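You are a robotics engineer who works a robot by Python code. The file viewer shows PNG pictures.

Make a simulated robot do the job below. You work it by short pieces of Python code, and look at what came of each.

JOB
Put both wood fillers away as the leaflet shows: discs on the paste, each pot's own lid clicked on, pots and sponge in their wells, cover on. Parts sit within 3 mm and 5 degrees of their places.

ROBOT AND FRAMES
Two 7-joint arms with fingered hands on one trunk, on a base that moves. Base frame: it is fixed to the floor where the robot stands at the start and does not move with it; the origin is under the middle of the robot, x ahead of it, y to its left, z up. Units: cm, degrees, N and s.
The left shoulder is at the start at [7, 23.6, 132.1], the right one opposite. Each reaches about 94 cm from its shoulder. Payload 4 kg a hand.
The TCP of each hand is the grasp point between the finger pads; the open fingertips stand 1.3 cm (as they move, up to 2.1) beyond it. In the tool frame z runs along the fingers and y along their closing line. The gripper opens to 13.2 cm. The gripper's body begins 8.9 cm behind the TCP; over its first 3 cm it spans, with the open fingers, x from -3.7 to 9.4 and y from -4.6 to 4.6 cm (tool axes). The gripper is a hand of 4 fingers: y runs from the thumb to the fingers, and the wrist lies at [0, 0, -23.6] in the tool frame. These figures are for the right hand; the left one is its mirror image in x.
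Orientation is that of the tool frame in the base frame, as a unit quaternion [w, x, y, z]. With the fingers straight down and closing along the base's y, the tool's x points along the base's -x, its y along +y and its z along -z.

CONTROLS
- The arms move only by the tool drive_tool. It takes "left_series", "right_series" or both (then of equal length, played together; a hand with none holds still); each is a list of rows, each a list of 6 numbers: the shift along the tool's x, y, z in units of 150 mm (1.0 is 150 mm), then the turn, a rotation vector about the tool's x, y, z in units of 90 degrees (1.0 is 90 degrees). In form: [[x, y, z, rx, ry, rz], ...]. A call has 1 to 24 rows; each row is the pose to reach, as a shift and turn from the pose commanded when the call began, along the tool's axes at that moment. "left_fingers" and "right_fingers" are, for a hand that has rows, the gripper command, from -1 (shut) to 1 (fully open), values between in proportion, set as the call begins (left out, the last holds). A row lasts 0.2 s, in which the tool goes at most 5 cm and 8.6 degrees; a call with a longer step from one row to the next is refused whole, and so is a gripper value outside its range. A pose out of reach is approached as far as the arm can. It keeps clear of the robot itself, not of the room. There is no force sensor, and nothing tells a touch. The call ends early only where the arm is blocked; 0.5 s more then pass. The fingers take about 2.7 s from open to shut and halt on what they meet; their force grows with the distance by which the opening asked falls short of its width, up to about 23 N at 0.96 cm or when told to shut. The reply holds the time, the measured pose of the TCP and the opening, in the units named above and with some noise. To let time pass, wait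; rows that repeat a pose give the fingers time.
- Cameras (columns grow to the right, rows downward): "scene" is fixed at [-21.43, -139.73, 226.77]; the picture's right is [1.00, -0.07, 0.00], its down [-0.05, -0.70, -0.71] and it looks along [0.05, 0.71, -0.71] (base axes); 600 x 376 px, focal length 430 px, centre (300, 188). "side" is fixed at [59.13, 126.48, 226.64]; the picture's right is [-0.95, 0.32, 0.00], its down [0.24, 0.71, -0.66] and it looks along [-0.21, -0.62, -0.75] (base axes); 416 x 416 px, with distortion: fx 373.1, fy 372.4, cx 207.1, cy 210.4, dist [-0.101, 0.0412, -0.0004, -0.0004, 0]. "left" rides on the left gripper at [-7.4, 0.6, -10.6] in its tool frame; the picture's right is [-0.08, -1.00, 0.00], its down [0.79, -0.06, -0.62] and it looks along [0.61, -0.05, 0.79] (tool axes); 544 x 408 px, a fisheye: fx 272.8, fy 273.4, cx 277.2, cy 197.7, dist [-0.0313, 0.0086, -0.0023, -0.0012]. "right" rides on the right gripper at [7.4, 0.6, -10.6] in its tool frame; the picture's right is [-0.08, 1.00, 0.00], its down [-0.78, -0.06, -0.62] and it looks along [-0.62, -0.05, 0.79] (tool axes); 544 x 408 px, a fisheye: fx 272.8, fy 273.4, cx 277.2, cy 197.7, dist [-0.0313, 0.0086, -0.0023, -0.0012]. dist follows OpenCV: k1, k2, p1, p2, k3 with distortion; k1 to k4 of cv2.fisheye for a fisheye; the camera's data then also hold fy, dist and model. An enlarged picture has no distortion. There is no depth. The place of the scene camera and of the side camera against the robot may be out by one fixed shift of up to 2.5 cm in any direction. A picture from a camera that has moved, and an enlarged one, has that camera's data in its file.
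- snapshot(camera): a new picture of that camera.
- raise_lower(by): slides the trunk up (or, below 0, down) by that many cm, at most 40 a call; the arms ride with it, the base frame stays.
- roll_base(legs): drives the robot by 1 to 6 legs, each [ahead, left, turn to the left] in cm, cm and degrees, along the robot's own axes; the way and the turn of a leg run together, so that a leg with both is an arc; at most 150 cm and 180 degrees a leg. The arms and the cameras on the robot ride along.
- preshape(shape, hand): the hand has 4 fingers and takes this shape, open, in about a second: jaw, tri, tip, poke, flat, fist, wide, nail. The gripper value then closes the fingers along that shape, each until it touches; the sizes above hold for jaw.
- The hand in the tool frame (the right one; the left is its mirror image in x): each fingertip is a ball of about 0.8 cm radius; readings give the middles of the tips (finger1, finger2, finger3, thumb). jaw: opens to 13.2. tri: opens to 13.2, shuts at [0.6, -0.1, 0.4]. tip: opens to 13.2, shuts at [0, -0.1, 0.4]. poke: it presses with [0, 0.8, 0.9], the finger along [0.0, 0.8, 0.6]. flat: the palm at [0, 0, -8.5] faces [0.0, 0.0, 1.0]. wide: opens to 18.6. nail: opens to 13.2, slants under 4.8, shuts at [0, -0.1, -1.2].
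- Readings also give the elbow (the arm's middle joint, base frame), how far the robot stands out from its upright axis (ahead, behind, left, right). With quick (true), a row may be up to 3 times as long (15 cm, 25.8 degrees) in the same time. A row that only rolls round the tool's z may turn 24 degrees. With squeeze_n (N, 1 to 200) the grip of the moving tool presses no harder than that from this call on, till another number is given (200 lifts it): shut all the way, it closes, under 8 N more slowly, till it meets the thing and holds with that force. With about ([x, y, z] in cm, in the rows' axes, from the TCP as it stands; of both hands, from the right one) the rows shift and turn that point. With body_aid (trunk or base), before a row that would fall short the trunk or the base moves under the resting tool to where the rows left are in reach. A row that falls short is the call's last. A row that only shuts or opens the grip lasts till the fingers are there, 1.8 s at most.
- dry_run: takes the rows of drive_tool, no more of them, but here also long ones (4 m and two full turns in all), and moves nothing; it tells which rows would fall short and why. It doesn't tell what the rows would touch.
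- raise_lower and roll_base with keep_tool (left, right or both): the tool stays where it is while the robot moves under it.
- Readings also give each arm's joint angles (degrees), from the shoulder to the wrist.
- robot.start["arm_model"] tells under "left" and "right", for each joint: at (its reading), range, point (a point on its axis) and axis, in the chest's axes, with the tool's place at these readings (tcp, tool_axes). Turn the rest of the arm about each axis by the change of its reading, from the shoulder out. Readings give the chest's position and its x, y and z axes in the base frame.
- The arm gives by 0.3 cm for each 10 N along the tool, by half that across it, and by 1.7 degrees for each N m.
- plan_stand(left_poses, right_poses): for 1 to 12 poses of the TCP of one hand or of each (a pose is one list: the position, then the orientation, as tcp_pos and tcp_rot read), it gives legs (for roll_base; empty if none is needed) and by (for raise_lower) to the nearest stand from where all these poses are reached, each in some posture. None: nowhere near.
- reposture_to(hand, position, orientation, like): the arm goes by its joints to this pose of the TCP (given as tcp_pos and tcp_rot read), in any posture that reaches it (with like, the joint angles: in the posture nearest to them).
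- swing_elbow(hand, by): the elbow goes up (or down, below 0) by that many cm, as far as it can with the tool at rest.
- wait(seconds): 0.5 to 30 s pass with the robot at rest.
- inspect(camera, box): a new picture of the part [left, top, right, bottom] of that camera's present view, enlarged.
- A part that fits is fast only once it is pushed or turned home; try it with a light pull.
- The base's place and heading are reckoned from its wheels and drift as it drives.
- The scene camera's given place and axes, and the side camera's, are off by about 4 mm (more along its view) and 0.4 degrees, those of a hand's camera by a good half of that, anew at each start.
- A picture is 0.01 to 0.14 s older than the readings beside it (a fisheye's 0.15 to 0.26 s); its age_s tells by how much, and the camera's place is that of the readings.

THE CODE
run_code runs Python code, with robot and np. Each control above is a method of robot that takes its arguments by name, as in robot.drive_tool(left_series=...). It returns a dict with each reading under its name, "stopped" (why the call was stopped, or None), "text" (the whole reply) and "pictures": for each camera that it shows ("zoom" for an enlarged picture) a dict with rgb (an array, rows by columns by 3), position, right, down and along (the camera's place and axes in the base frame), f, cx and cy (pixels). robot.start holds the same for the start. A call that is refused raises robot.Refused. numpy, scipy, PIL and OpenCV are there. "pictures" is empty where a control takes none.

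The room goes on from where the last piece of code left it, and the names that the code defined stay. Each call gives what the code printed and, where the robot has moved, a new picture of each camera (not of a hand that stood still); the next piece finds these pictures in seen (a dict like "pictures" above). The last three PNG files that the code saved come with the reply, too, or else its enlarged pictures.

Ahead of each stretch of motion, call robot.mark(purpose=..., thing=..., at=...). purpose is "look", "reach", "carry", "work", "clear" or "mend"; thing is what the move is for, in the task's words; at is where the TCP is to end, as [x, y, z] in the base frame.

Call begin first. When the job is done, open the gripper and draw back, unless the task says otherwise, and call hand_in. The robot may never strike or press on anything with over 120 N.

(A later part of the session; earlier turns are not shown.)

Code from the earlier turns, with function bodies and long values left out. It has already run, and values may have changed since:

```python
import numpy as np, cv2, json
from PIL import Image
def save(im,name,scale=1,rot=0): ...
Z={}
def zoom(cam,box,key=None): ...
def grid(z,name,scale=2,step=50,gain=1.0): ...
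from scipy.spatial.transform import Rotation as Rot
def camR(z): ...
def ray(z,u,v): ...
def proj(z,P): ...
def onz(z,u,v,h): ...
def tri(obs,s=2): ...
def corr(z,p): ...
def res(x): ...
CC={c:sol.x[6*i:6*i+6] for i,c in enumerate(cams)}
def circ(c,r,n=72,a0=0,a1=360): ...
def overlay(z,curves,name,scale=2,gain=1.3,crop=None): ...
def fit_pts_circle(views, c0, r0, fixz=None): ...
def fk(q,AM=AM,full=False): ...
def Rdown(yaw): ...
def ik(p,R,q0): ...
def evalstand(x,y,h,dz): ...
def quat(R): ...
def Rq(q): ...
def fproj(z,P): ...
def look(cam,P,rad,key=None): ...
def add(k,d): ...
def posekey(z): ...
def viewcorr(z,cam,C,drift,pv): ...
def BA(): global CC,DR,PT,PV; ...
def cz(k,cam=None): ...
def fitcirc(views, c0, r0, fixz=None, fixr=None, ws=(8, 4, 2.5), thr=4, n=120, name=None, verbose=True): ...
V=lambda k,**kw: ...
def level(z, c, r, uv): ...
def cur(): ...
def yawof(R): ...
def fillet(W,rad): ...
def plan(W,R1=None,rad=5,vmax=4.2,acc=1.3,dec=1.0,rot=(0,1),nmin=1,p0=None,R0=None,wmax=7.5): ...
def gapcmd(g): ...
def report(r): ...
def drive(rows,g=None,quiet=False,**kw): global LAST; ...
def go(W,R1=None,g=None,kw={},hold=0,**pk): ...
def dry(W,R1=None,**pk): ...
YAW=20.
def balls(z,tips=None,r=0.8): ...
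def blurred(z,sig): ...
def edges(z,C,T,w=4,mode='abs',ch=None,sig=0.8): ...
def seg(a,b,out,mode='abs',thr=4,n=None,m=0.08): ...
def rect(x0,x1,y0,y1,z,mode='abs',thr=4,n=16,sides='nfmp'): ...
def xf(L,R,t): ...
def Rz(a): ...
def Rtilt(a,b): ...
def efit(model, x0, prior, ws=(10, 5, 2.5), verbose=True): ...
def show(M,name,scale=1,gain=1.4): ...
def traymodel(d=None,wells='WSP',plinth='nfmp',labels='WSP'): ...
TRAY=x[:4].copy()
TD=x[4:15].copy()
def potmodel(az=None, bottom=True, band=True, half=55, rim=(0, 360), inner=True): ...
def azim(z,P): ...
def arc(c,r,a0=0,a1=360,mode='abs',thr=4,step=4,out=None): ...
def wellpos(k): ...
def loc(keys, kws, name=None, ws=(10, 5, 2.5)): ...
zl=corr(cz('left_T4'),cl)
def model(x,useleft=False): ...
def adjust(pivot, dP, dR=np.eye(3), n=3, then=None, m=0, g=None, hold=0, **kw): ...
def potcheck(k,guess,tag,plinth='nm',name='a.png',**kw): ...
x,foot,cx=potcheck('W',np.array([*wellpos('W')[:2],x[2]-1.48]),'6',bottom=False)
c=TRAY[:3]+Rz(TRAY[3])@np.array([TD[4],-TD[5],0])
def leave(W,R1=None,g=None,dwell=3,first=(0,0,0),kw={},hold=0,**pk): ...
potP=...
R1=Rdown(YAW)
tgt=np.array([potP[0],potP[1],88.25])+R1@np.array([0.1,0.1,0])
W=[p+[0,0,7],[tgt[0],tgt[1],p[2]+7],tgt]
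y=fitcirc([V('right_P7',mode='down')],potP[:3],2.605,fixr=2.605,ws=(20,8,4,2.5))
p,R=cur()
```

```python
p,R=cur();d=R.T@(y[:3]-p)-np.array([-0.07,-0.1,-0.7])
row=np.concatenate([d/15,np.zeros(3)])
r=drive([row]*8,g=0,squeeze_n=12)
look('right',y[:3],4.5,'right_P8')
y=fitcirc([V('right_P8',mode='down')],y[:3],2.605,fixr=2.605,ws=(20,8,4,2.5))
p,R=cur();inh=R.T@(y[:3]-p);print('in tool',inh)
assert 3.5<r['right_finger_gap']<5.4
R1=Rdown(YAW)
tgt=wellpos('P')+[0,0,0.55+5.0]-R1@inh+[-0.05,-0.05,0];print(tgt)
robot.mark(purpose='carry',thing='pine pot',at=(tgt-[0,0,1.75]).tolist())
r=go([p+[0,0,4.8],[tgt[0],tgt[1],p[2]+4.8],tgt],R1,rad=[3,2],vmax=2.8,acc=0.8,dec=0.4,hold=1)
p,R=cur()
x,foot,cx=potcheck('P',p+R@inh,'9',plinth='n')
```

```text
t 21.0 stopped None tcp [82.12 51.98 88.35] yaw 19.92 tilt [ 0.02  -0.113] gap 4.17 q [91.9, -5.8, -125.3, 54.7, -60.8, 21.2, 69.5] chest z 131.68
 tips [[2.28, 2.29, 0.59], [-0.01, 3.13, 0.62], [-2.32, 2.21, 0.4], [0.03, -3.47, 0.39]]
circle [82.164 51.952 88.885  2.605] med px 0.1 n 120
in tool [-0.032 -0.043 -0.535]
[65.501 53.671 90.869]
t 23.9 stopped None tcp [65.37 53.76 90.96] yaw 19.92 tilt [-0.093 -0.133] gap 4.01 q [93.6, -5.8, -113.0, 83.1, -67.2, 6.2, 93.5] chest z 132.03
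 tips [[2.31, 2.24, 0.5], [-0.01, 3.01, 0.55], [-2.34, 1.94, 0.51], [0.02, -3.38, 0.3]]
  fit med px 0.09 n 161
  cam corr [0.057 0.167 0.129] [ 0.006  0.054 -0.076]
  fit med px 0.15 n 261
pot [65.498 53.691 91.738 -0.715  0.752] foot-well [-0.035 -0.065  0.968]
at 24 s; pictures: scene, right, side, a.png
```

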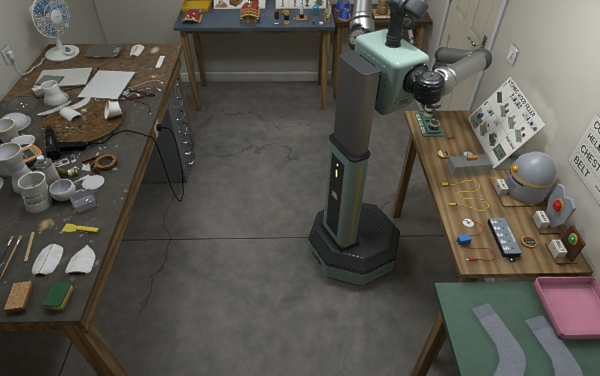

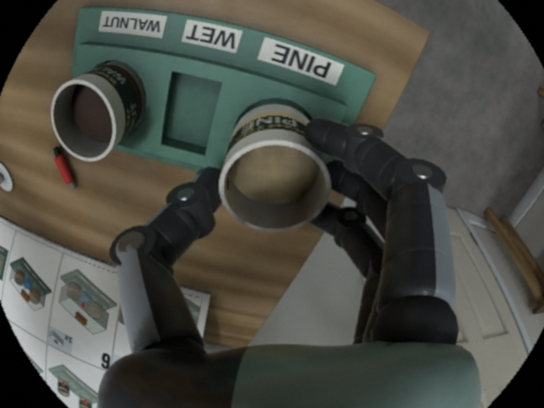

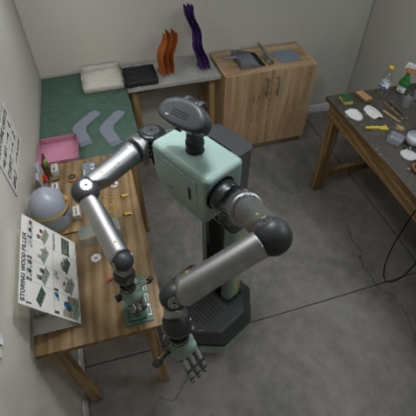

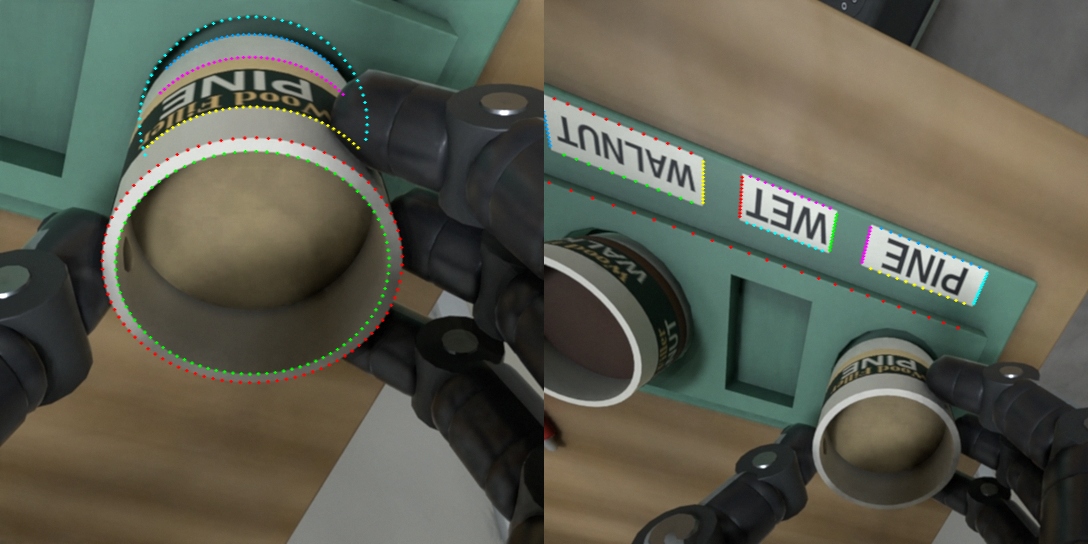

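```python
d=wellpos('P')-foot;d[2]=-0.65;d[:2]*=0.8
r=adjust(foot,d,Rtilt(0.7,-0.75),n=3,then=[0,0,-0.75],m=3)
x,foot,cx=potcheck('P',np.array([*wellpos('P')[:2],x[2]-1.4]),'10',plinth='n',bottom=False)
dz=(foot-wellpos('P'))[2]
if dz<-0.2:
    d=(wellpos('P')-foot)*0.7;d[2]=-1.15-dz
    r=adjust(foot,d,n=2,hold=1)
    x,foot,cx=potcheck('P',np.array([*wellpos('P')[:2],x[2]+d[2]]),'11',plinth='n',bottom=False)
```

```text
t 25.4 stopped None tcp [65.6  53.78 89.63] yaw 19.92 tilt [-0.663  0.465] gap 4.01 q [91.9, -5.4, -113.8, 82.4, -65.7, 5.1, 92.5] chest z 132.03
 tips [[2.31, 2.24, 0.5], [-0.01, 3.01, 0.55], [-2.34, 1.94, 0.51], [0.02, -3.38, 0.3]]
  fit med px 0.11 n 168
  cam corr [-0.046  0.094  0.219] [ 0.018 -0.004  0.04 ]
  fit med px 0.12 n 207
pot [65.537 53.664 90.36  -0.151  0.149] foot-well [-0.045 -0.041 -0.411]
t 26.2 stopped None tcp [65.52 53.82 89.05] yaw 20.03 tilt [-0.571  0.597] gap 4.03 q [91.3, -5.6, -114.1, 81.8, -65.3, 4.8, 92.2] chest z 132.14
 tips [[2.28, 2.09, 0.55], [-0.01, 3.01, 0.55], [-2.34, 1.94, 0.51], [0.02, -3.38, 0.3]]
  fit med px 0.11 n 165
  cam corr [-0.113  0.119  0.001] [ 0.034 -0.008  0.052]
  fit med px 0.11 n 203
pot [65.552 53.623 89.753 -0.047  0.043] foot-well [-0.039 -0.072 -1.018]
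at 26 s; pictures: scene, right, side, a.png
```

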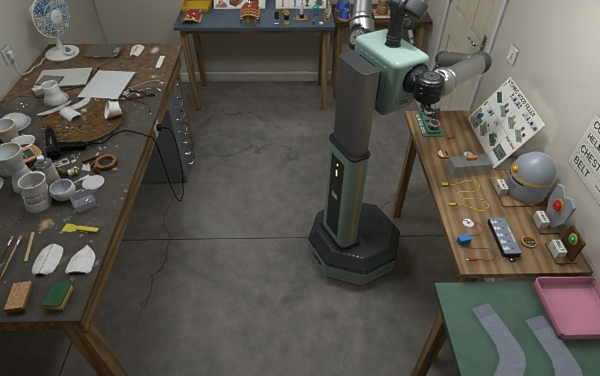

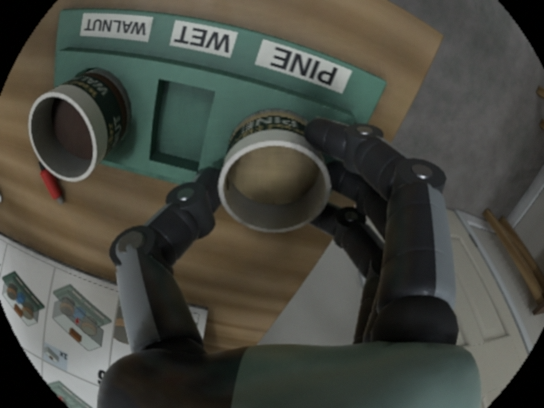

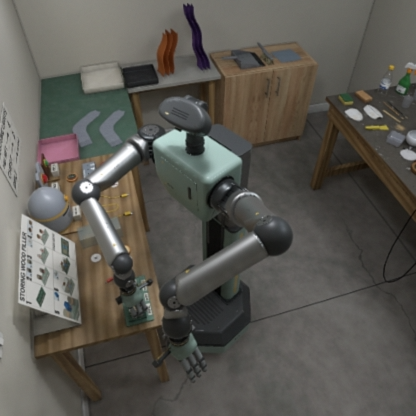

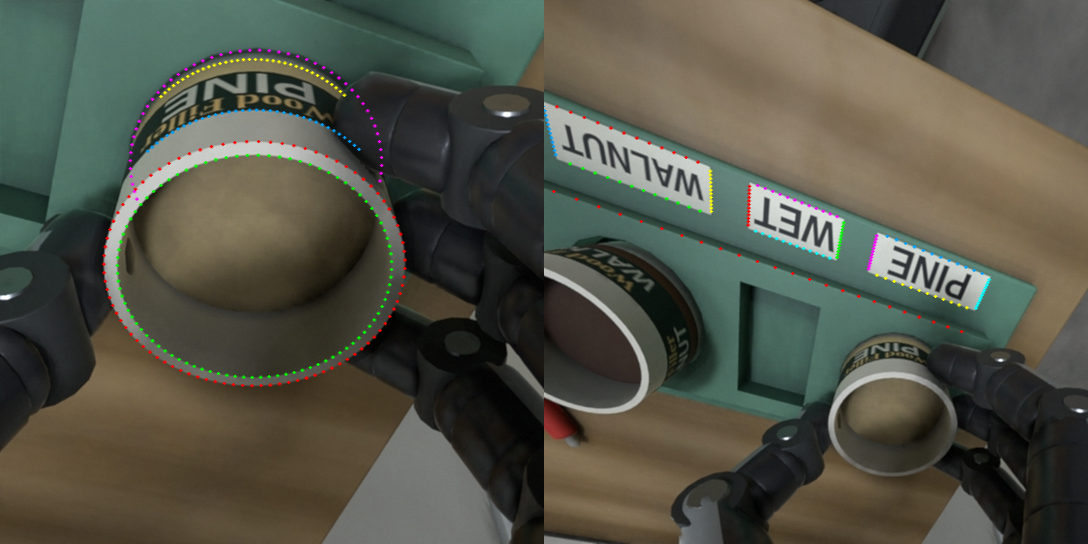

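```python
robot.mark(purpose='clear',thing='pine pot',at=cur()[0].tolist())
LAST=r=robot.preshape(shape='tip',hand='right');report(r)
def potsnow(tag,which='WP',**kw):
    out={}
    look('right',wellpos('S')+[-4,0,0],10,'right_t'+tag)
    cx=loc(['right_t'+tag],[dict(wells='',plinth='n')]);M=[]
    for k in which:
        g=wellpos(k)+[0,0,3.87];look('right',g,4,'right_'+k+tag);zr=corr(cz('right_'+k+tag),cx)
        model=lambda x:[(zr,xf(potmodel(azim(zr,x[:3]),half=45,bottom=False,**kw),Rtilt(x[3],x[4]),x[:3]))]
        x=efit(model,[*g,0,0],lambda x:x[3:]/1,ws=(16,8,4,2.5));print(k,x,'off',x[:3]-wellpos(k));out[k]=x[:3];M+=model(x)
    show(M,'a.png');return out
POT=potsnow('12')
```

```text
t 27.1 stopped None tcp [65.43 53.75 88.79] yaw 19.92 tilt [-0.551  0.485] gap 13.02 q [91.1, -5.6, -114.2, 81.8, -65.2, 4.6, 92.2] chest z 132.16
 tips [[2.31, 9.92, -0.85], [-0.03, 7.11, 0.54], [-2.25, 9.81, -0.91], [-0.06, -7.19, 0.6]]
  fit med px 0.09 n 168
  cam corr [ 0.027  0.101 -0.086] [ 0.005 -0.001  0.06 ]
  fit med px 0.14 n 252
W [65.137 42.01  89.727 -0.067  0.066] off [ 0.112 -0.04   3.872]
  fit med px 0.15 n 215
P [65.551 53.702 89.74  -0.018  0.013] off [-0.044  0.011  3.885]
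at 27 s; pictures: scene, right, side, a.png
```

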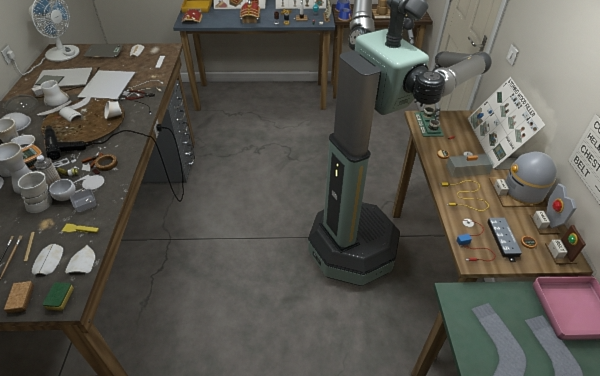

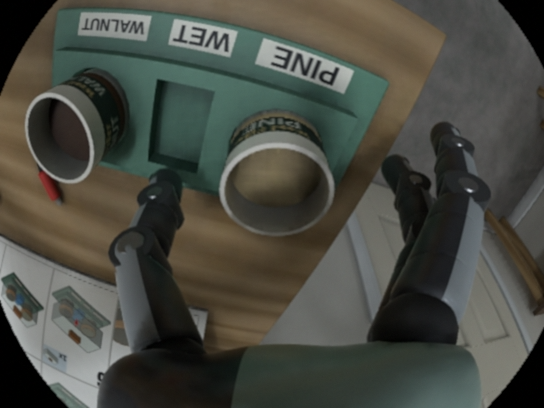

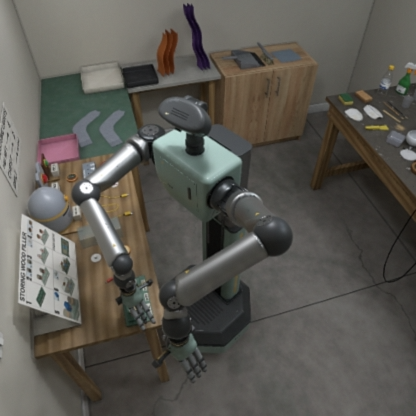

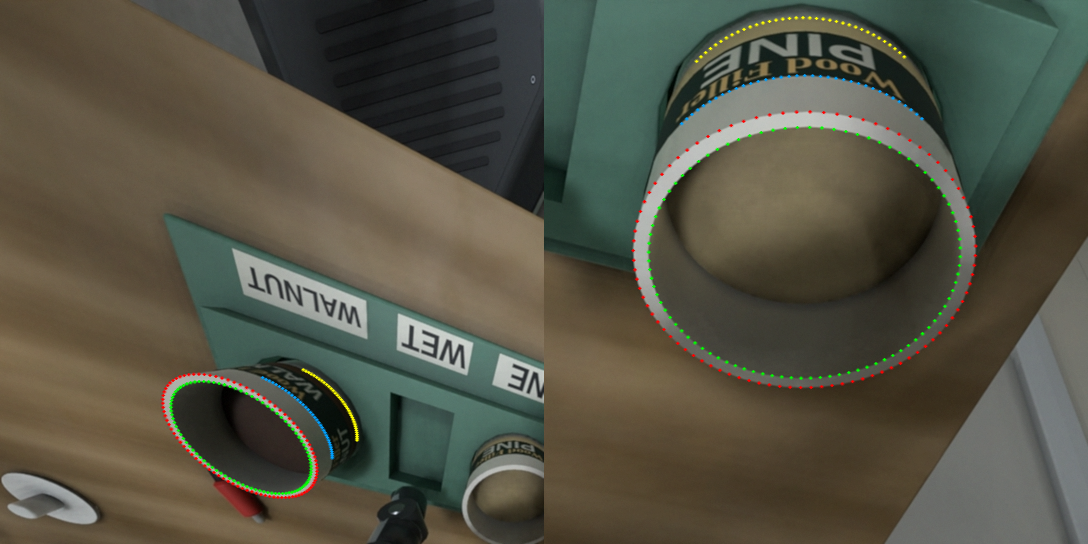

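```python
p,R=cur();R1=Rdown(YAW)
tgt=np.array([77.6,21.0,88.3])
robot.mark(purpose='reach',thing='disc',at=[77.6,21.0,85.6])
r=go([p+[0,0,7],[tgt[0]-1,tgt[1]+2,p[2]+7],tgt],R1,g=3.0,rad=[4,6],vmax=4,dec=0.7,hold=1)
def disccheck(guess,tag,name='a.png',cx=np.zeros(6),tilt=0.01,arcs=((0,360),)):
    look('right',guess,3.4,'right_d'+tag);zr=corr(cz('right_d'+tag),cx)
    model=lambda x:[(zr,xf([arc([0,0,0],2.3,*a,mode='down',thr=6) for a in arcs],Rtilt(x[3],x[4]),x[:3]))]
    x=efit(model,[*guess,0,0],lambda x:x[3:]/tilt,ws=(24,12,5,2.5))
    p,R=cur();print('disc',x,'in tool',R.T@(x[:3]-p))
    Rt=Rtilt(x[3],x[4])
    overlay(zr,[e['P'] for e in model(x)[0][1]]+[circ([0,0,1.38],0.58,36)@Rt.T+x[:3],circ([0,0,0],0.6,36)@Rt.T+x[:3]]+balls(zr)[1::2],name,gain=1.4)
    return x
dx=disccheck(np.array([77.6,21.0,84.08]),'13')
zoom('right',[150,100,420,330],'right_F13');z=cz('right_F13');overlay(z,balls(z),'b.png',gain=2.2);
```

```text
t 31.4 stopped None tcp [78.   21.05 88.02] yaw 20.04 tilt [-0.193  0.431] gap 3.19 q [96.6, 48.1, -123.6, 112.2, -61.2, -6.1, 65.1] chest z 131.98
 tips [[2.28, 10.0, -1.01], [0.01, 2.3, 0.55], [-2.27, 10.33, -1.26], [-0.02, -2.54, 0.32]]
  fit med px 0.16 n 90
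disc [77.257 21.114 84.132 -0.    -0.   ] in tool [0.673 0.283 3.891]
at 31 s; pictures: scene, right, side, a.png, b.png
```

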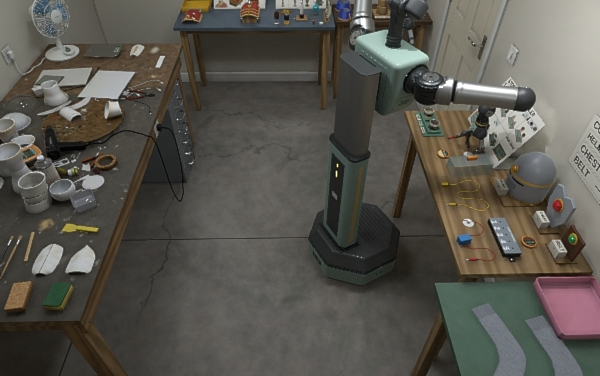

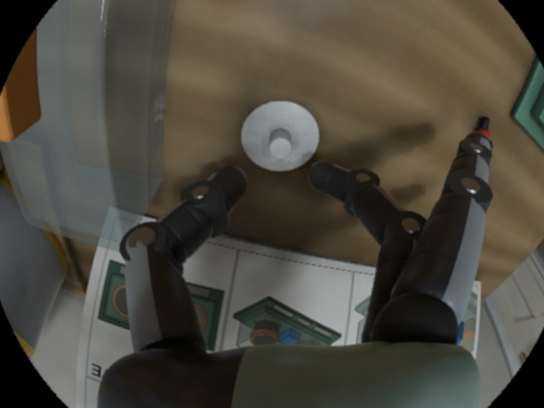

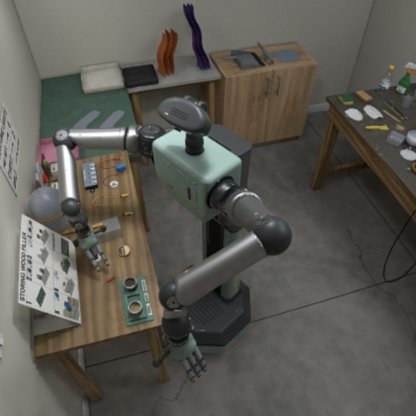

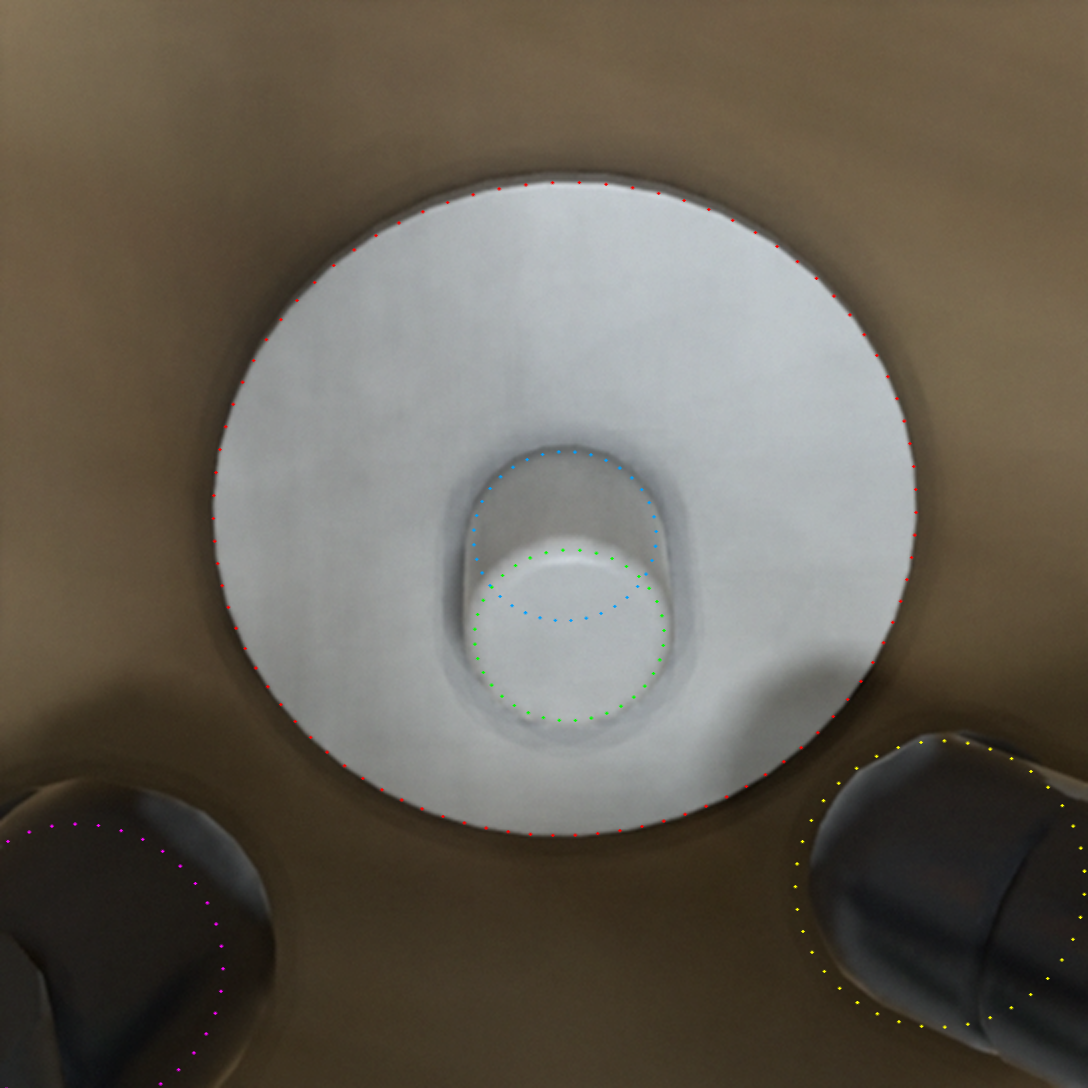

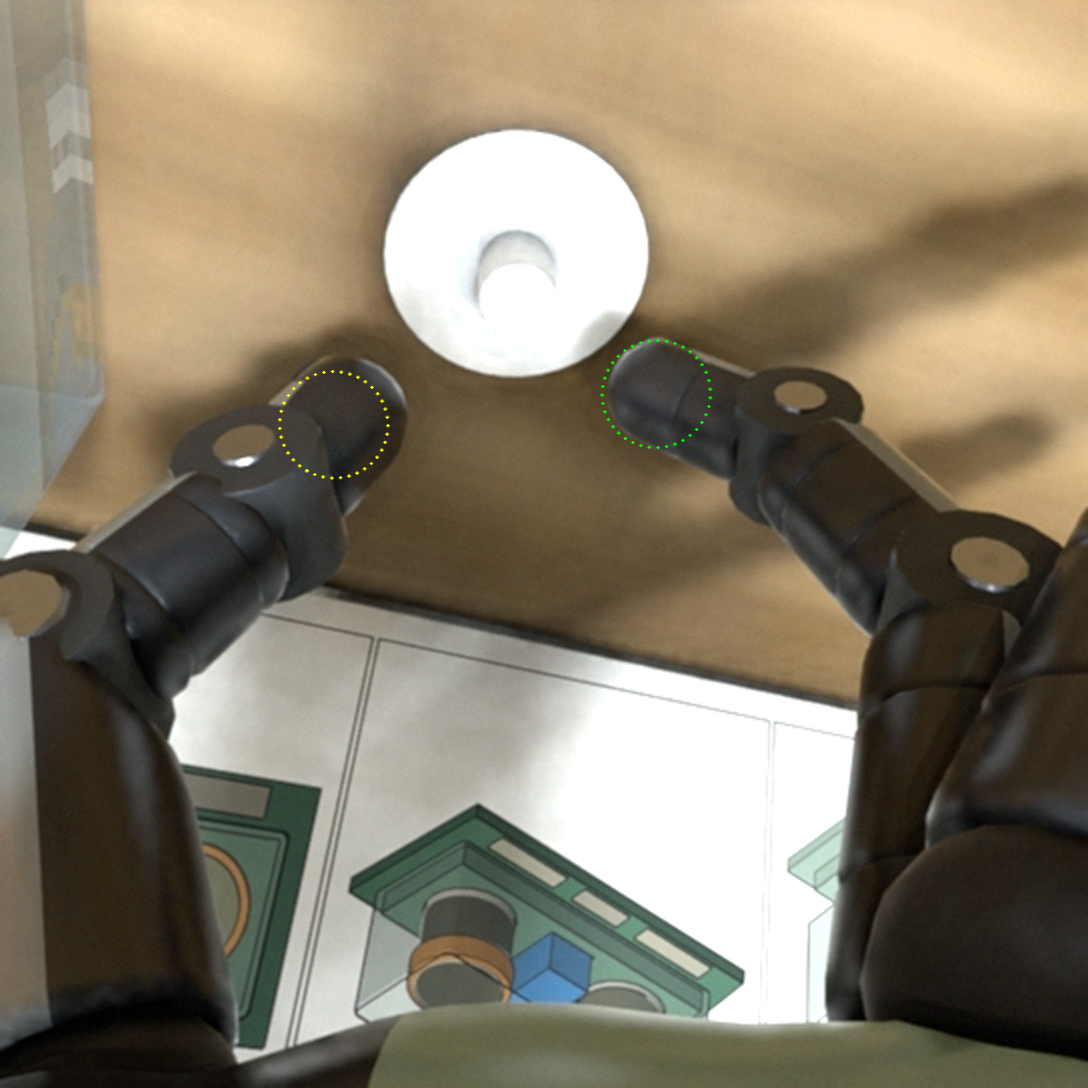

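```python
p,R=cur();z=Z['right_F13']
print(LAST['right_tcp_pos'],LAST['right_tcp_rot'])
print('cam in tool',R.T@(z['position']-p));print((R.T@camR(z)).T)
z=robot.start['pictures']['right'];p0=np.array(robot.start['right_tcp_pos']);R0=Rq(robot.start['right_tcp_rot'])
print('start',R0.T@(z['position']-p0));print((R0.T@camR(z)).T)
z=LAST['pictures']['right'];print('reply',R.T@(z['position']-p));print((R.T@camR(z)).T,z['age_s'])
z=seen['right'];print('seen',R.T@(z['position']-p));print((R.T@camR(z)).T,z['age_s'])
```

```text
[78.0, 21.05, 88.02] [-0.001, -0.174, 0.985, 0.004]
cam in tool [  7.573   0.557 -10.471]
[[-0.077  0.997  0.   ]
 [-0.785 -0.061 -0.616]
 [-0.614 -0.048  0.788]]
start [  7.341   0.423 -10.696]
[[-0.08   0.997 -0.002]
 [-0.784 -0.064 -0.618]
 [-0.616 -0.048  0.786]]
Traceback (most recent call last):
  File "code34", line 7, in <module>
    z=LAST['pictures']['right'];print('reply',R.T@(z['position']-p));print((R.T@camR(z)).T,z['age_s'])
      ~~~~~~~~~~~~~~~~^^^^^^^^^
KeyError: 'right'
at 31 s; pictures: none, as the robot has not moved
```

```python
MP=np.array([7.4,0.6,-10.6]);MR=np.array([[-0.078,0.997,0.],[-0.785,-0.061,-0.616],[-0.614,-0.048,0.788]]).T
U,_,Vt=np.linalg.svd(MR);MR=U@Vt
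def toolview(k,extra=np.zeros(3)):
    z=dict(Z[k] if isinstance(k,str) else k);z['position']=MP+extra;z['right'],z['down'],z['along']=MR.T
    return corr(z,CC['right'])
def toolpose(zc):
    # tool pose that belongs to a corrected right-camera view
    t=toolview(zc,MX);R=camR(zc)@camR(t).T;return zc['position']-R@t['position'],R
MX=np.zeros(3)
for k,c in (('right_W3',[62.28,30.63,88.94]),('right_P8',[82.164,51.952,88.885])):
    p_,R_=toolpose(cz(k));print(k,R_.T@(np.array(c)-p_),p_)
def onx(z,u,v,x):
    o,d=ray(z,u,v);return o+d*(x-o[0])/d[0]
def tballs(z,tips,r=0.8):
    out=[]
    for c in np.array(tips):
        d=c-z['position'];d/=np.linalg.norm(d);a=np.cross(d,[0.3,0.9,0.1]);a/=np.linalg.norm(a);b=np.cross(d,a)
        tt=np.linspace(0,2*np.pi,40);out.append(c+r*(np.outer(np.cos(tt),a)+np.outer(np.sin(tt),b)))
    return out
z=toolview('right_F13')
for n,uv in (('f DIP',(800,396)),('f PIP',(990,563)),('t DIP',(244,445)),('t PIP',(28,603))): print(n,onx(z,uv[0]/2,uv[1]/2,0.9))
a=overlay(z,tballs(z,LAST['right_fingertips']),None,gain=2.2,crop=(150,250,950,600))
z=toolview('right_F2');b=overlay(z,tballs(z,[[2.34, 4.57, 0.5], [0.03, 4.65, 0.47], [-2.3, 4.58, 0.44], [-0.03, -4.78, 0.3]]),None,gain=2.2,crop=(150,280,950,720))
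Image.fromarray(np.vstack([a,b])).save('a.png')
p_,R_=toolpose(cz('right_d13'));print('disc in tool',R_.T@(dx[:3]-p_),p_)
look('left',p_+[0,0,0],6,'left_F13');z=cz('left_F13');overlay(z,tballs(z,[p_+R_@t for t in LAST['right_fingertips']])+[circ(dx[:3],2.3)],'b.png',gain=1.6)
look('scene',p_+[0,0,0],9,'scene_F13');z=cz('scene_F13');overlay(z,tballs(z,[p_+R_@t for t in LAST['right_fingertips']])+[circ(dx[:3],2.3)],'c.png',gain=1.6);
```

```text
right_W3 [-0.124  0.067 -0.953] [62.183 30.523 87.987]
right_P8 [-0.05   0.009 -0.719] [82.12  51.925 88.166]
f DIP [ 0.9    3.873 -1.398]
f PIP [ 0.9    4.926 -4.472]
t DIP [ 0.9   -3.165 -1.7  ]
t PIP [ 0.9   -4.869 -4.288]
disc in tool [0.499 0.323 3.762] [77.85  20.955 87.891]
at 31 s; pictures: a.png, b.png, c.png
```

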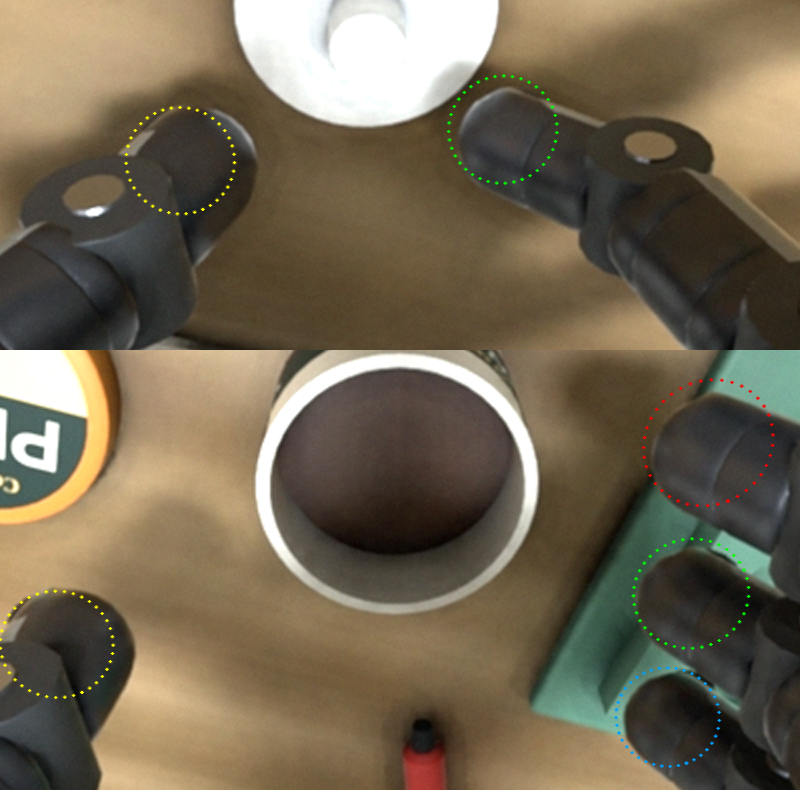

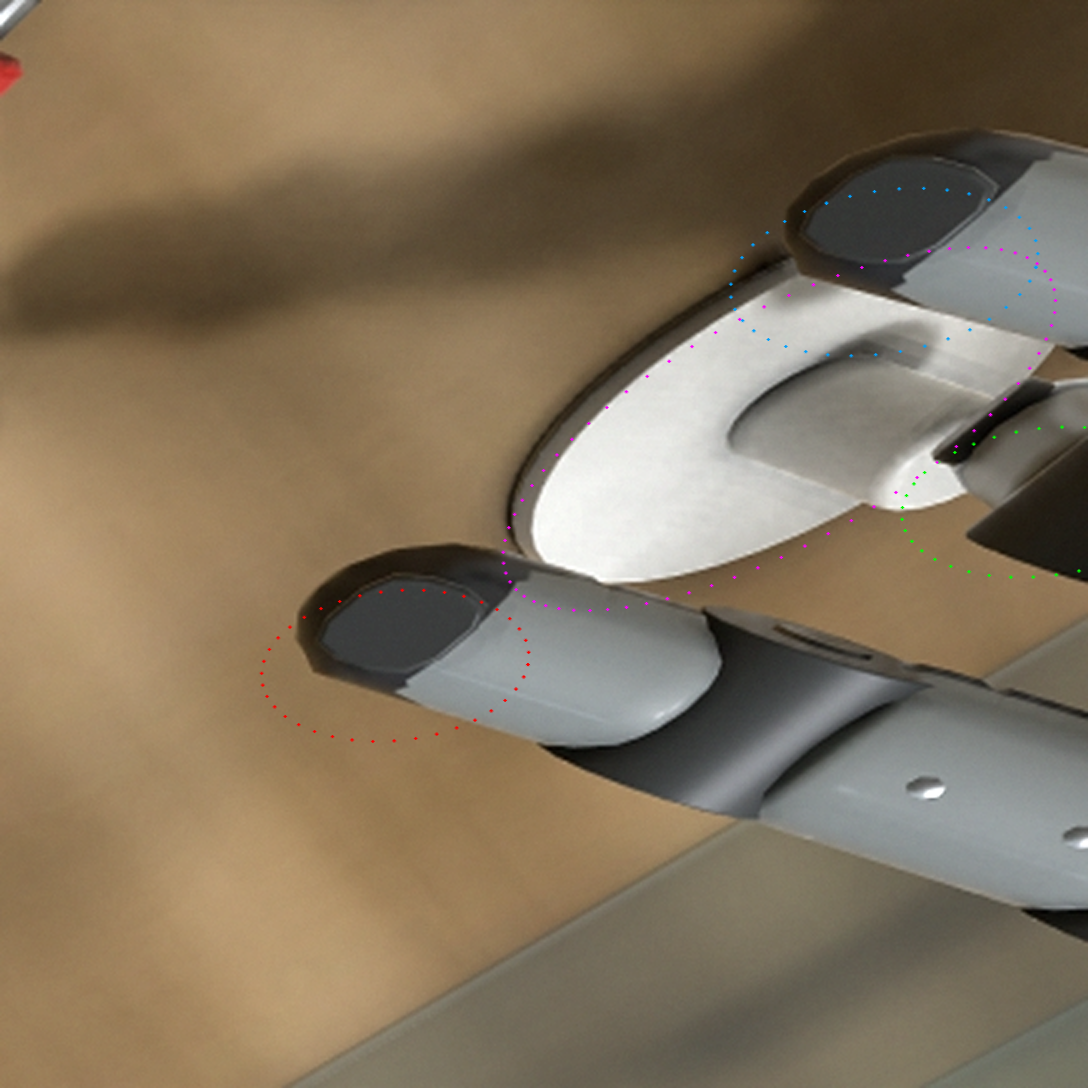

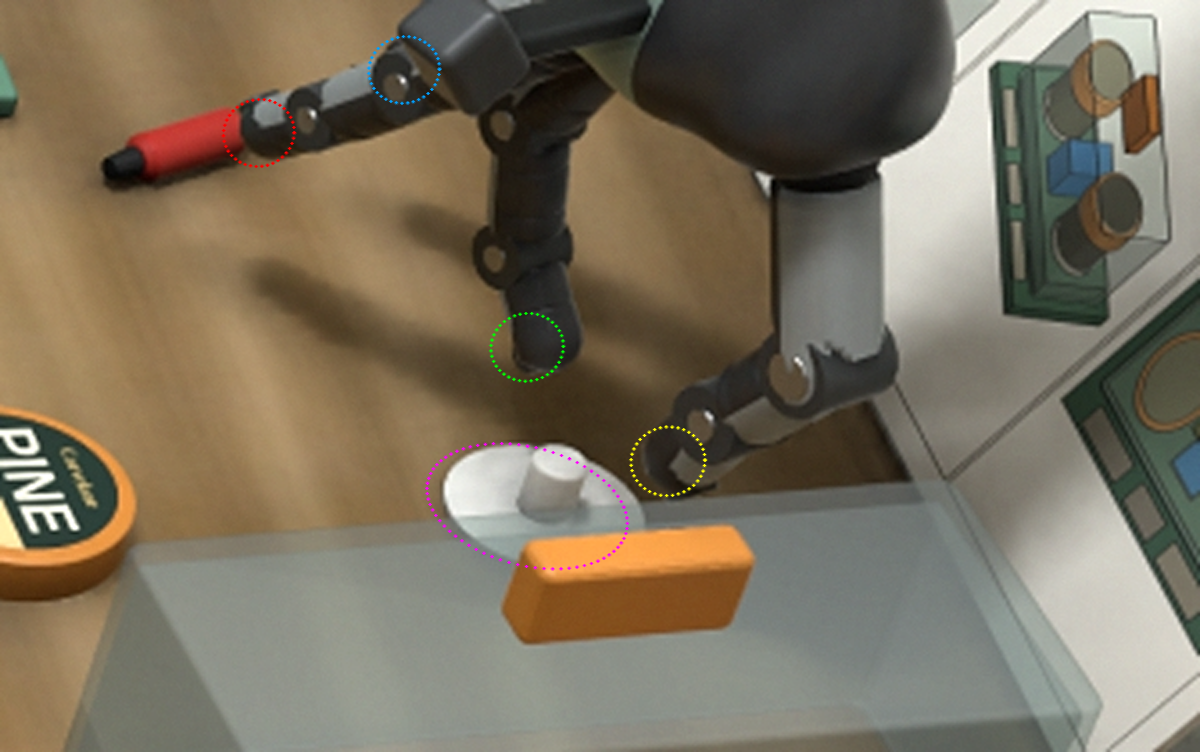

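```python
MX=np.array([0.13,-0.17,0.05])
def disctool(guess,tag,name='a.png',tilt=0.01,arcs=((0,360),),ws=(24,12,5,2.5)):
    # disc top centre in the tool frame
    z0=toolview(robot.snapshot(camera='right')['pictures']['right'],MX);uv=fproj(z0,circ(guess,3.3,24))
    zoom('right',[*uv.min(0),*uv.max(0)],'right_d'+tag);zr=toolview('right_d'+tag,MX)
    model=lambda x:[(zr,xf([arc([0,0,0],2.3,*a,mode='down',thr=6) for a in arcs],Rtilt(x[3],x[4]),x[:3]))]
    x=efit(model,[*guess,0,0],lambda x:x[3:]/tilt,ws=ws);print('disc in tool',x)
    Rt=Rtilt(x[3],x[4])
    overlay(zr,[np.vstack([e['P'] for e in model(x)[0][1]])]+[circ([0,0,-1.4],0.58,36)@Rt.T+x[:3],circ([0,0,0],0.65,36)@Rt.T+x[:3]]+tballs(zr,LAST['right_fingertips'])[1::2],name,gain=1.4)
    return x
def toolmove(d,n=4,g=None,R1=None,hold=1,ease=True,**kw):
    p,R=cur();rv=np.zeros(3) if R1 is None else Rot.from_matrix(R.T@R1).as_rotvec()/(np.pi/2)
    s=np.arange(1,n+1)/n
    if ease: s=np.sin(s*np.pi/2)
    rows=[np.concatenate([np.array(d)*a/15,rv*a]) for a in s];rows+=rows[-1:]*hold
    return drive(rows,g,**kw)
d=np.array([0.63,0.15,3.81])-[0,-0.1,1.5]
r=toolmove(d,n=4,g=2.4,R1=Rdown(YAW))
dt=disctool(np.array([0,-0.1,1.5]),'14',arcs=((-55,55),(135,225)))
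```

```text
t 32.6 stopped None tcp [77.12 21.08 85.72] yaw 20.04 tilt [-0.319 -0.173] gap 2.43 q [93.4, 46.7, -124.0, 110.8, -59.6, -8.2, 65.1] chest z 131.98
 tips [[2.31, 10.26, -1.18], [0.05, 1.99, 0.51], [-2.32, 10.11, -1.06], [-0.02, -2.1, 0.24]]
  fit med px 0.19 n 51
disc in tool [-0.038 -0.167  1.417 -0.     0.   ]
at 33 s; pictures: scene, right, side, a.png
```

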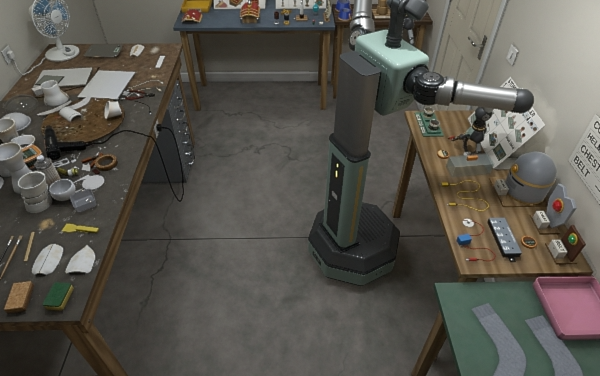

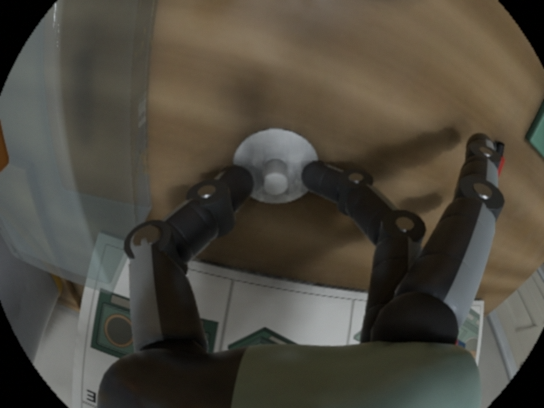

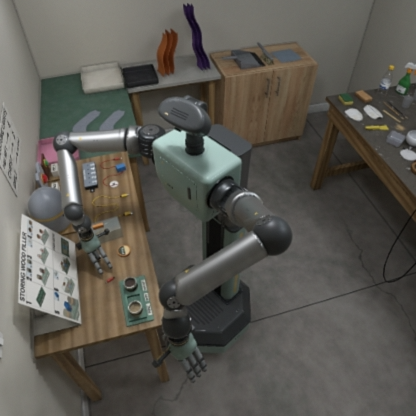

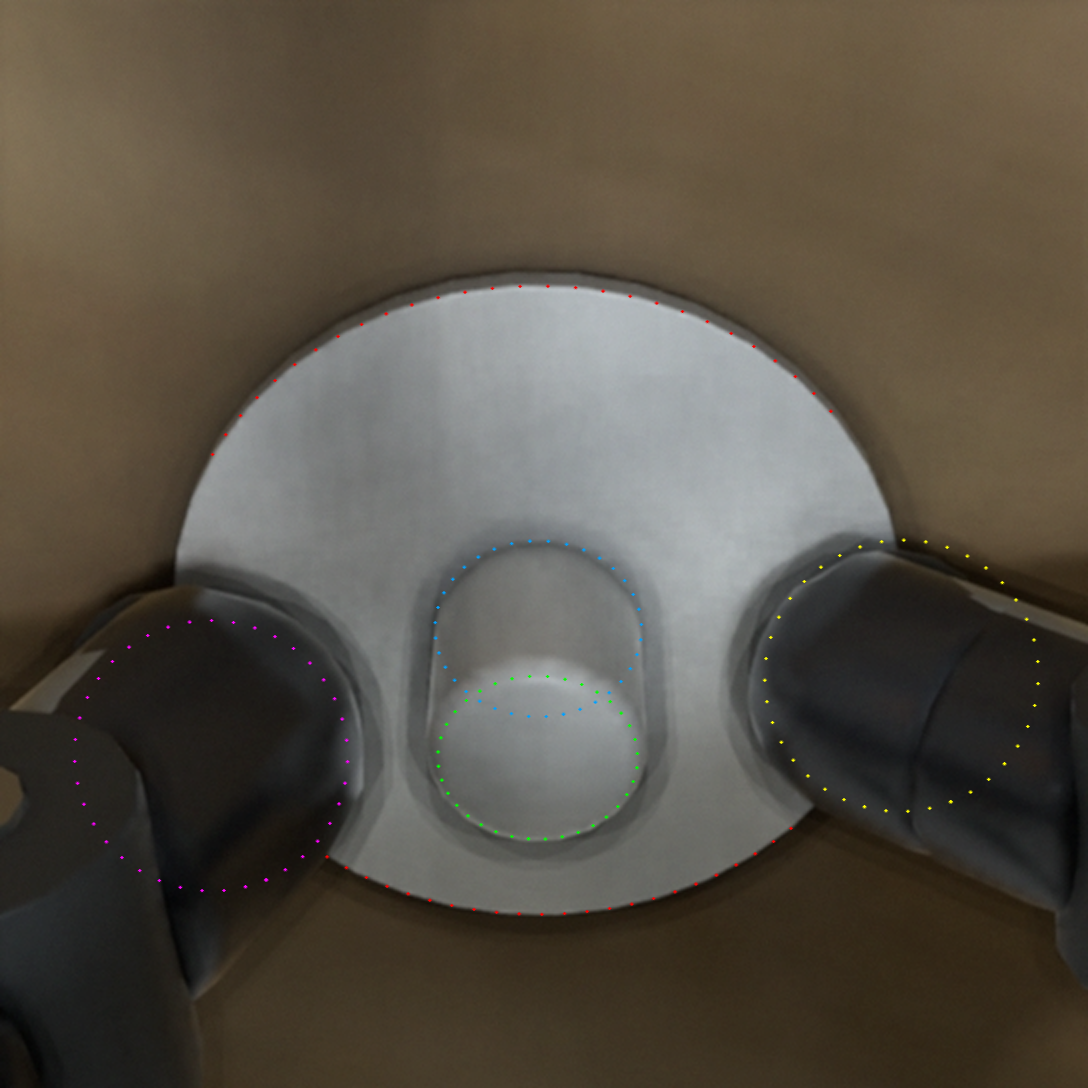

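```python
r=drive(np.zeros((1,6)),g=0,squeeze_n=8)
dt=disctool(dt[:3],'15',arcs=((-55,55),(135,225)),tilt=10)
```

```text
t 33.3 stopped None tcp [77.19 21.09 85.7 ] yaw 20.04 tilt [-0.319 -0.173] gap 1.52 q [93.5, 46.7, -124.0, 110.8, -59.6, -8.3, 65.1] chest z 131.98
 tips [[2.31, 10.26, -1.18], [0.04, 1.61, 0.48], [-2.28, 10.05, -1.04], [-0.07, -1.58, 0.24]]
  fit med px 0.12 n 48
disc in tool [-0.056 -0.07   1.498 -0.706  0.08 ]
at 33 s; pictures: scene, right, side, a.png
```

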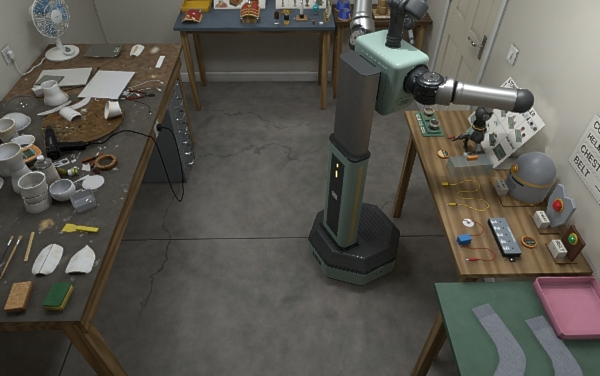

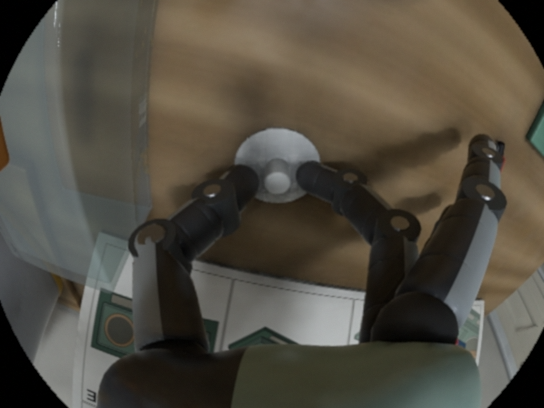

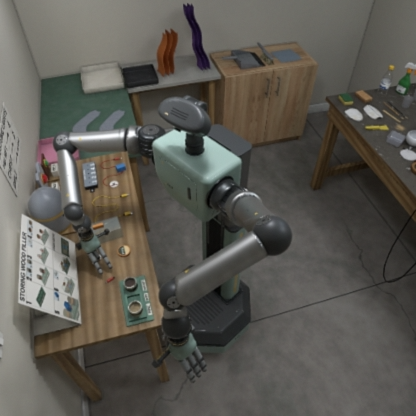

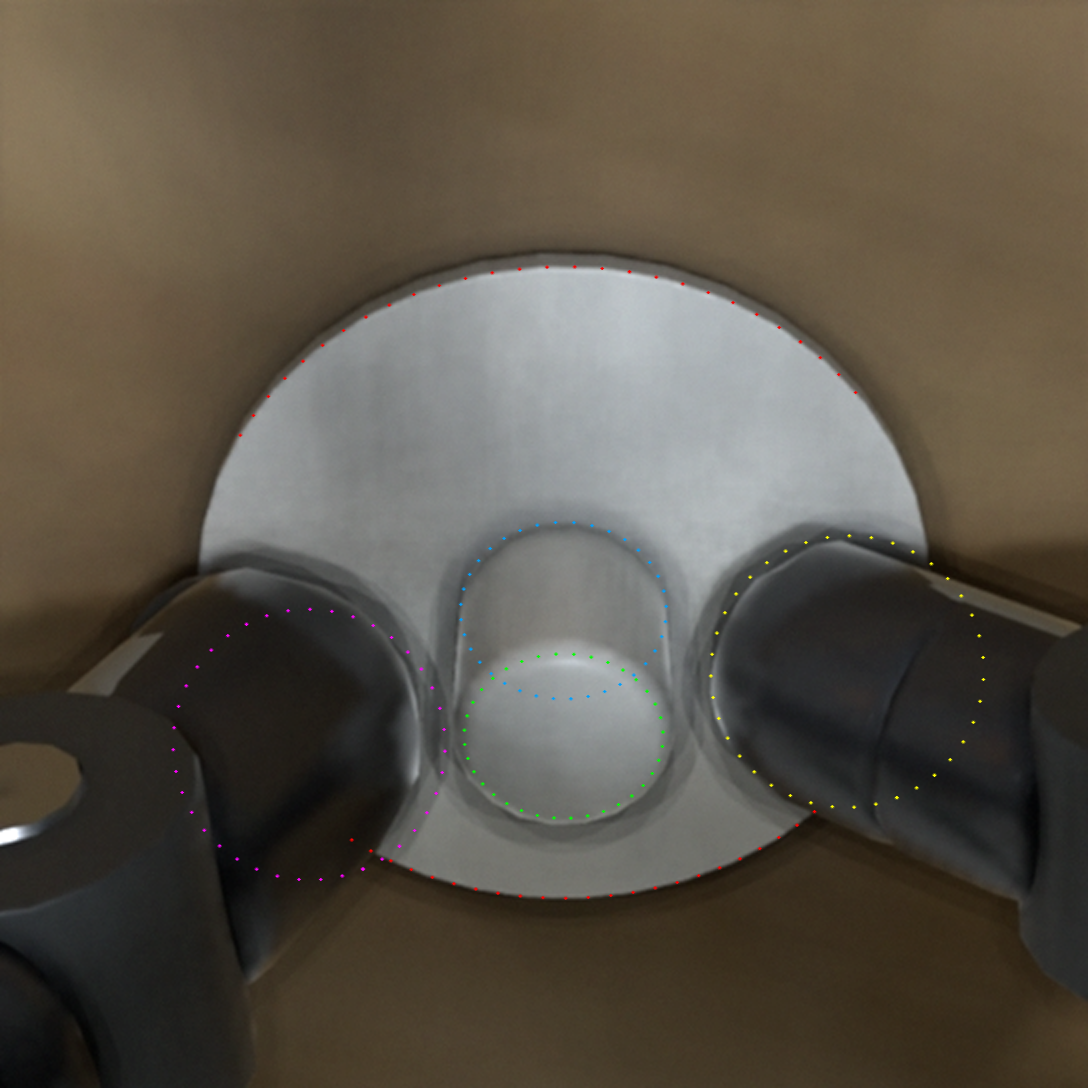

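```python
dt=disctool(dt[:3],'16',arcs=((-55,55),(135,225)),tilt=10)
```

```text
fit med px 0.14 n 48
disc in tool [-0.056 -0.073  1.506 -0.603  0.147]
at 33 s; pictures: a.png
```

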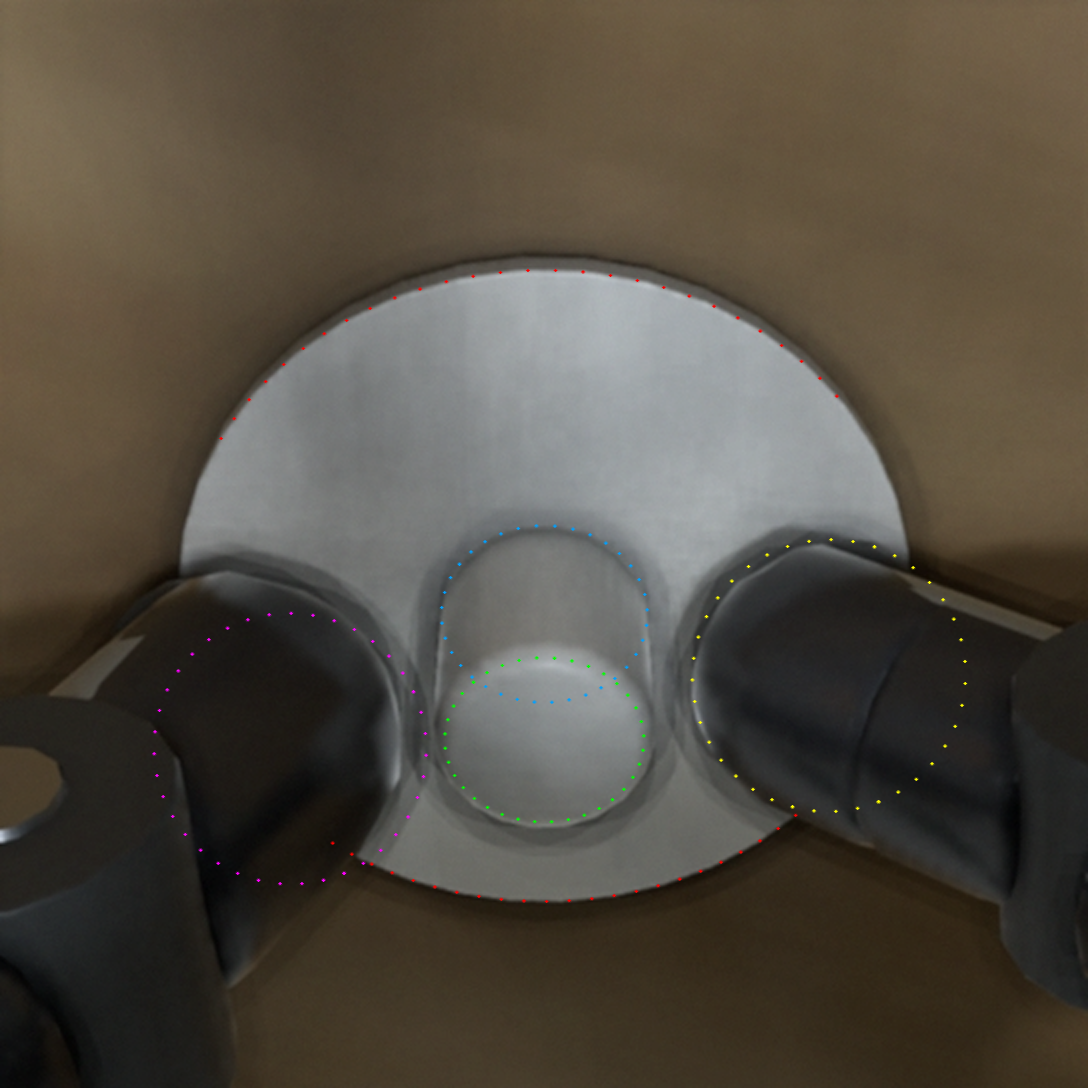

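```python
robot.mark(purpose='carry',thing='disc',at=[65.55,53.7,90.6])
r=drive([[0,0,0,0,0,0]]*2+[[0,0,-z/15,0,0,0] for z in (0.3,0.9,1.6,2.0)])
dt=disctool(dt[:3],'17',arcs=((-55,55),(135,225)),tilt=10)
```

```text
t 35.0 stopped None tcp [77.14 21.06 87.74] yaw 20.04 tilt [-0.338 -0.06 ] gap 1.19 q [95.7, 47.9, -122.9, 113.1, -62.0, -7.0, 66.3] chest z 131.98
 tips [[2.32, 8.14, 0.26], [-0.02, 1.16, 0.39], [-2.28, 7.92, 0.41], [0.02, -1.43, 0.27]]
  fit med px 0.30 n 43
disc in tool [-0.118 -0.105  1.695 -4.186  1.851]
at 35 s; pictures: scene, right, side, a.png
```

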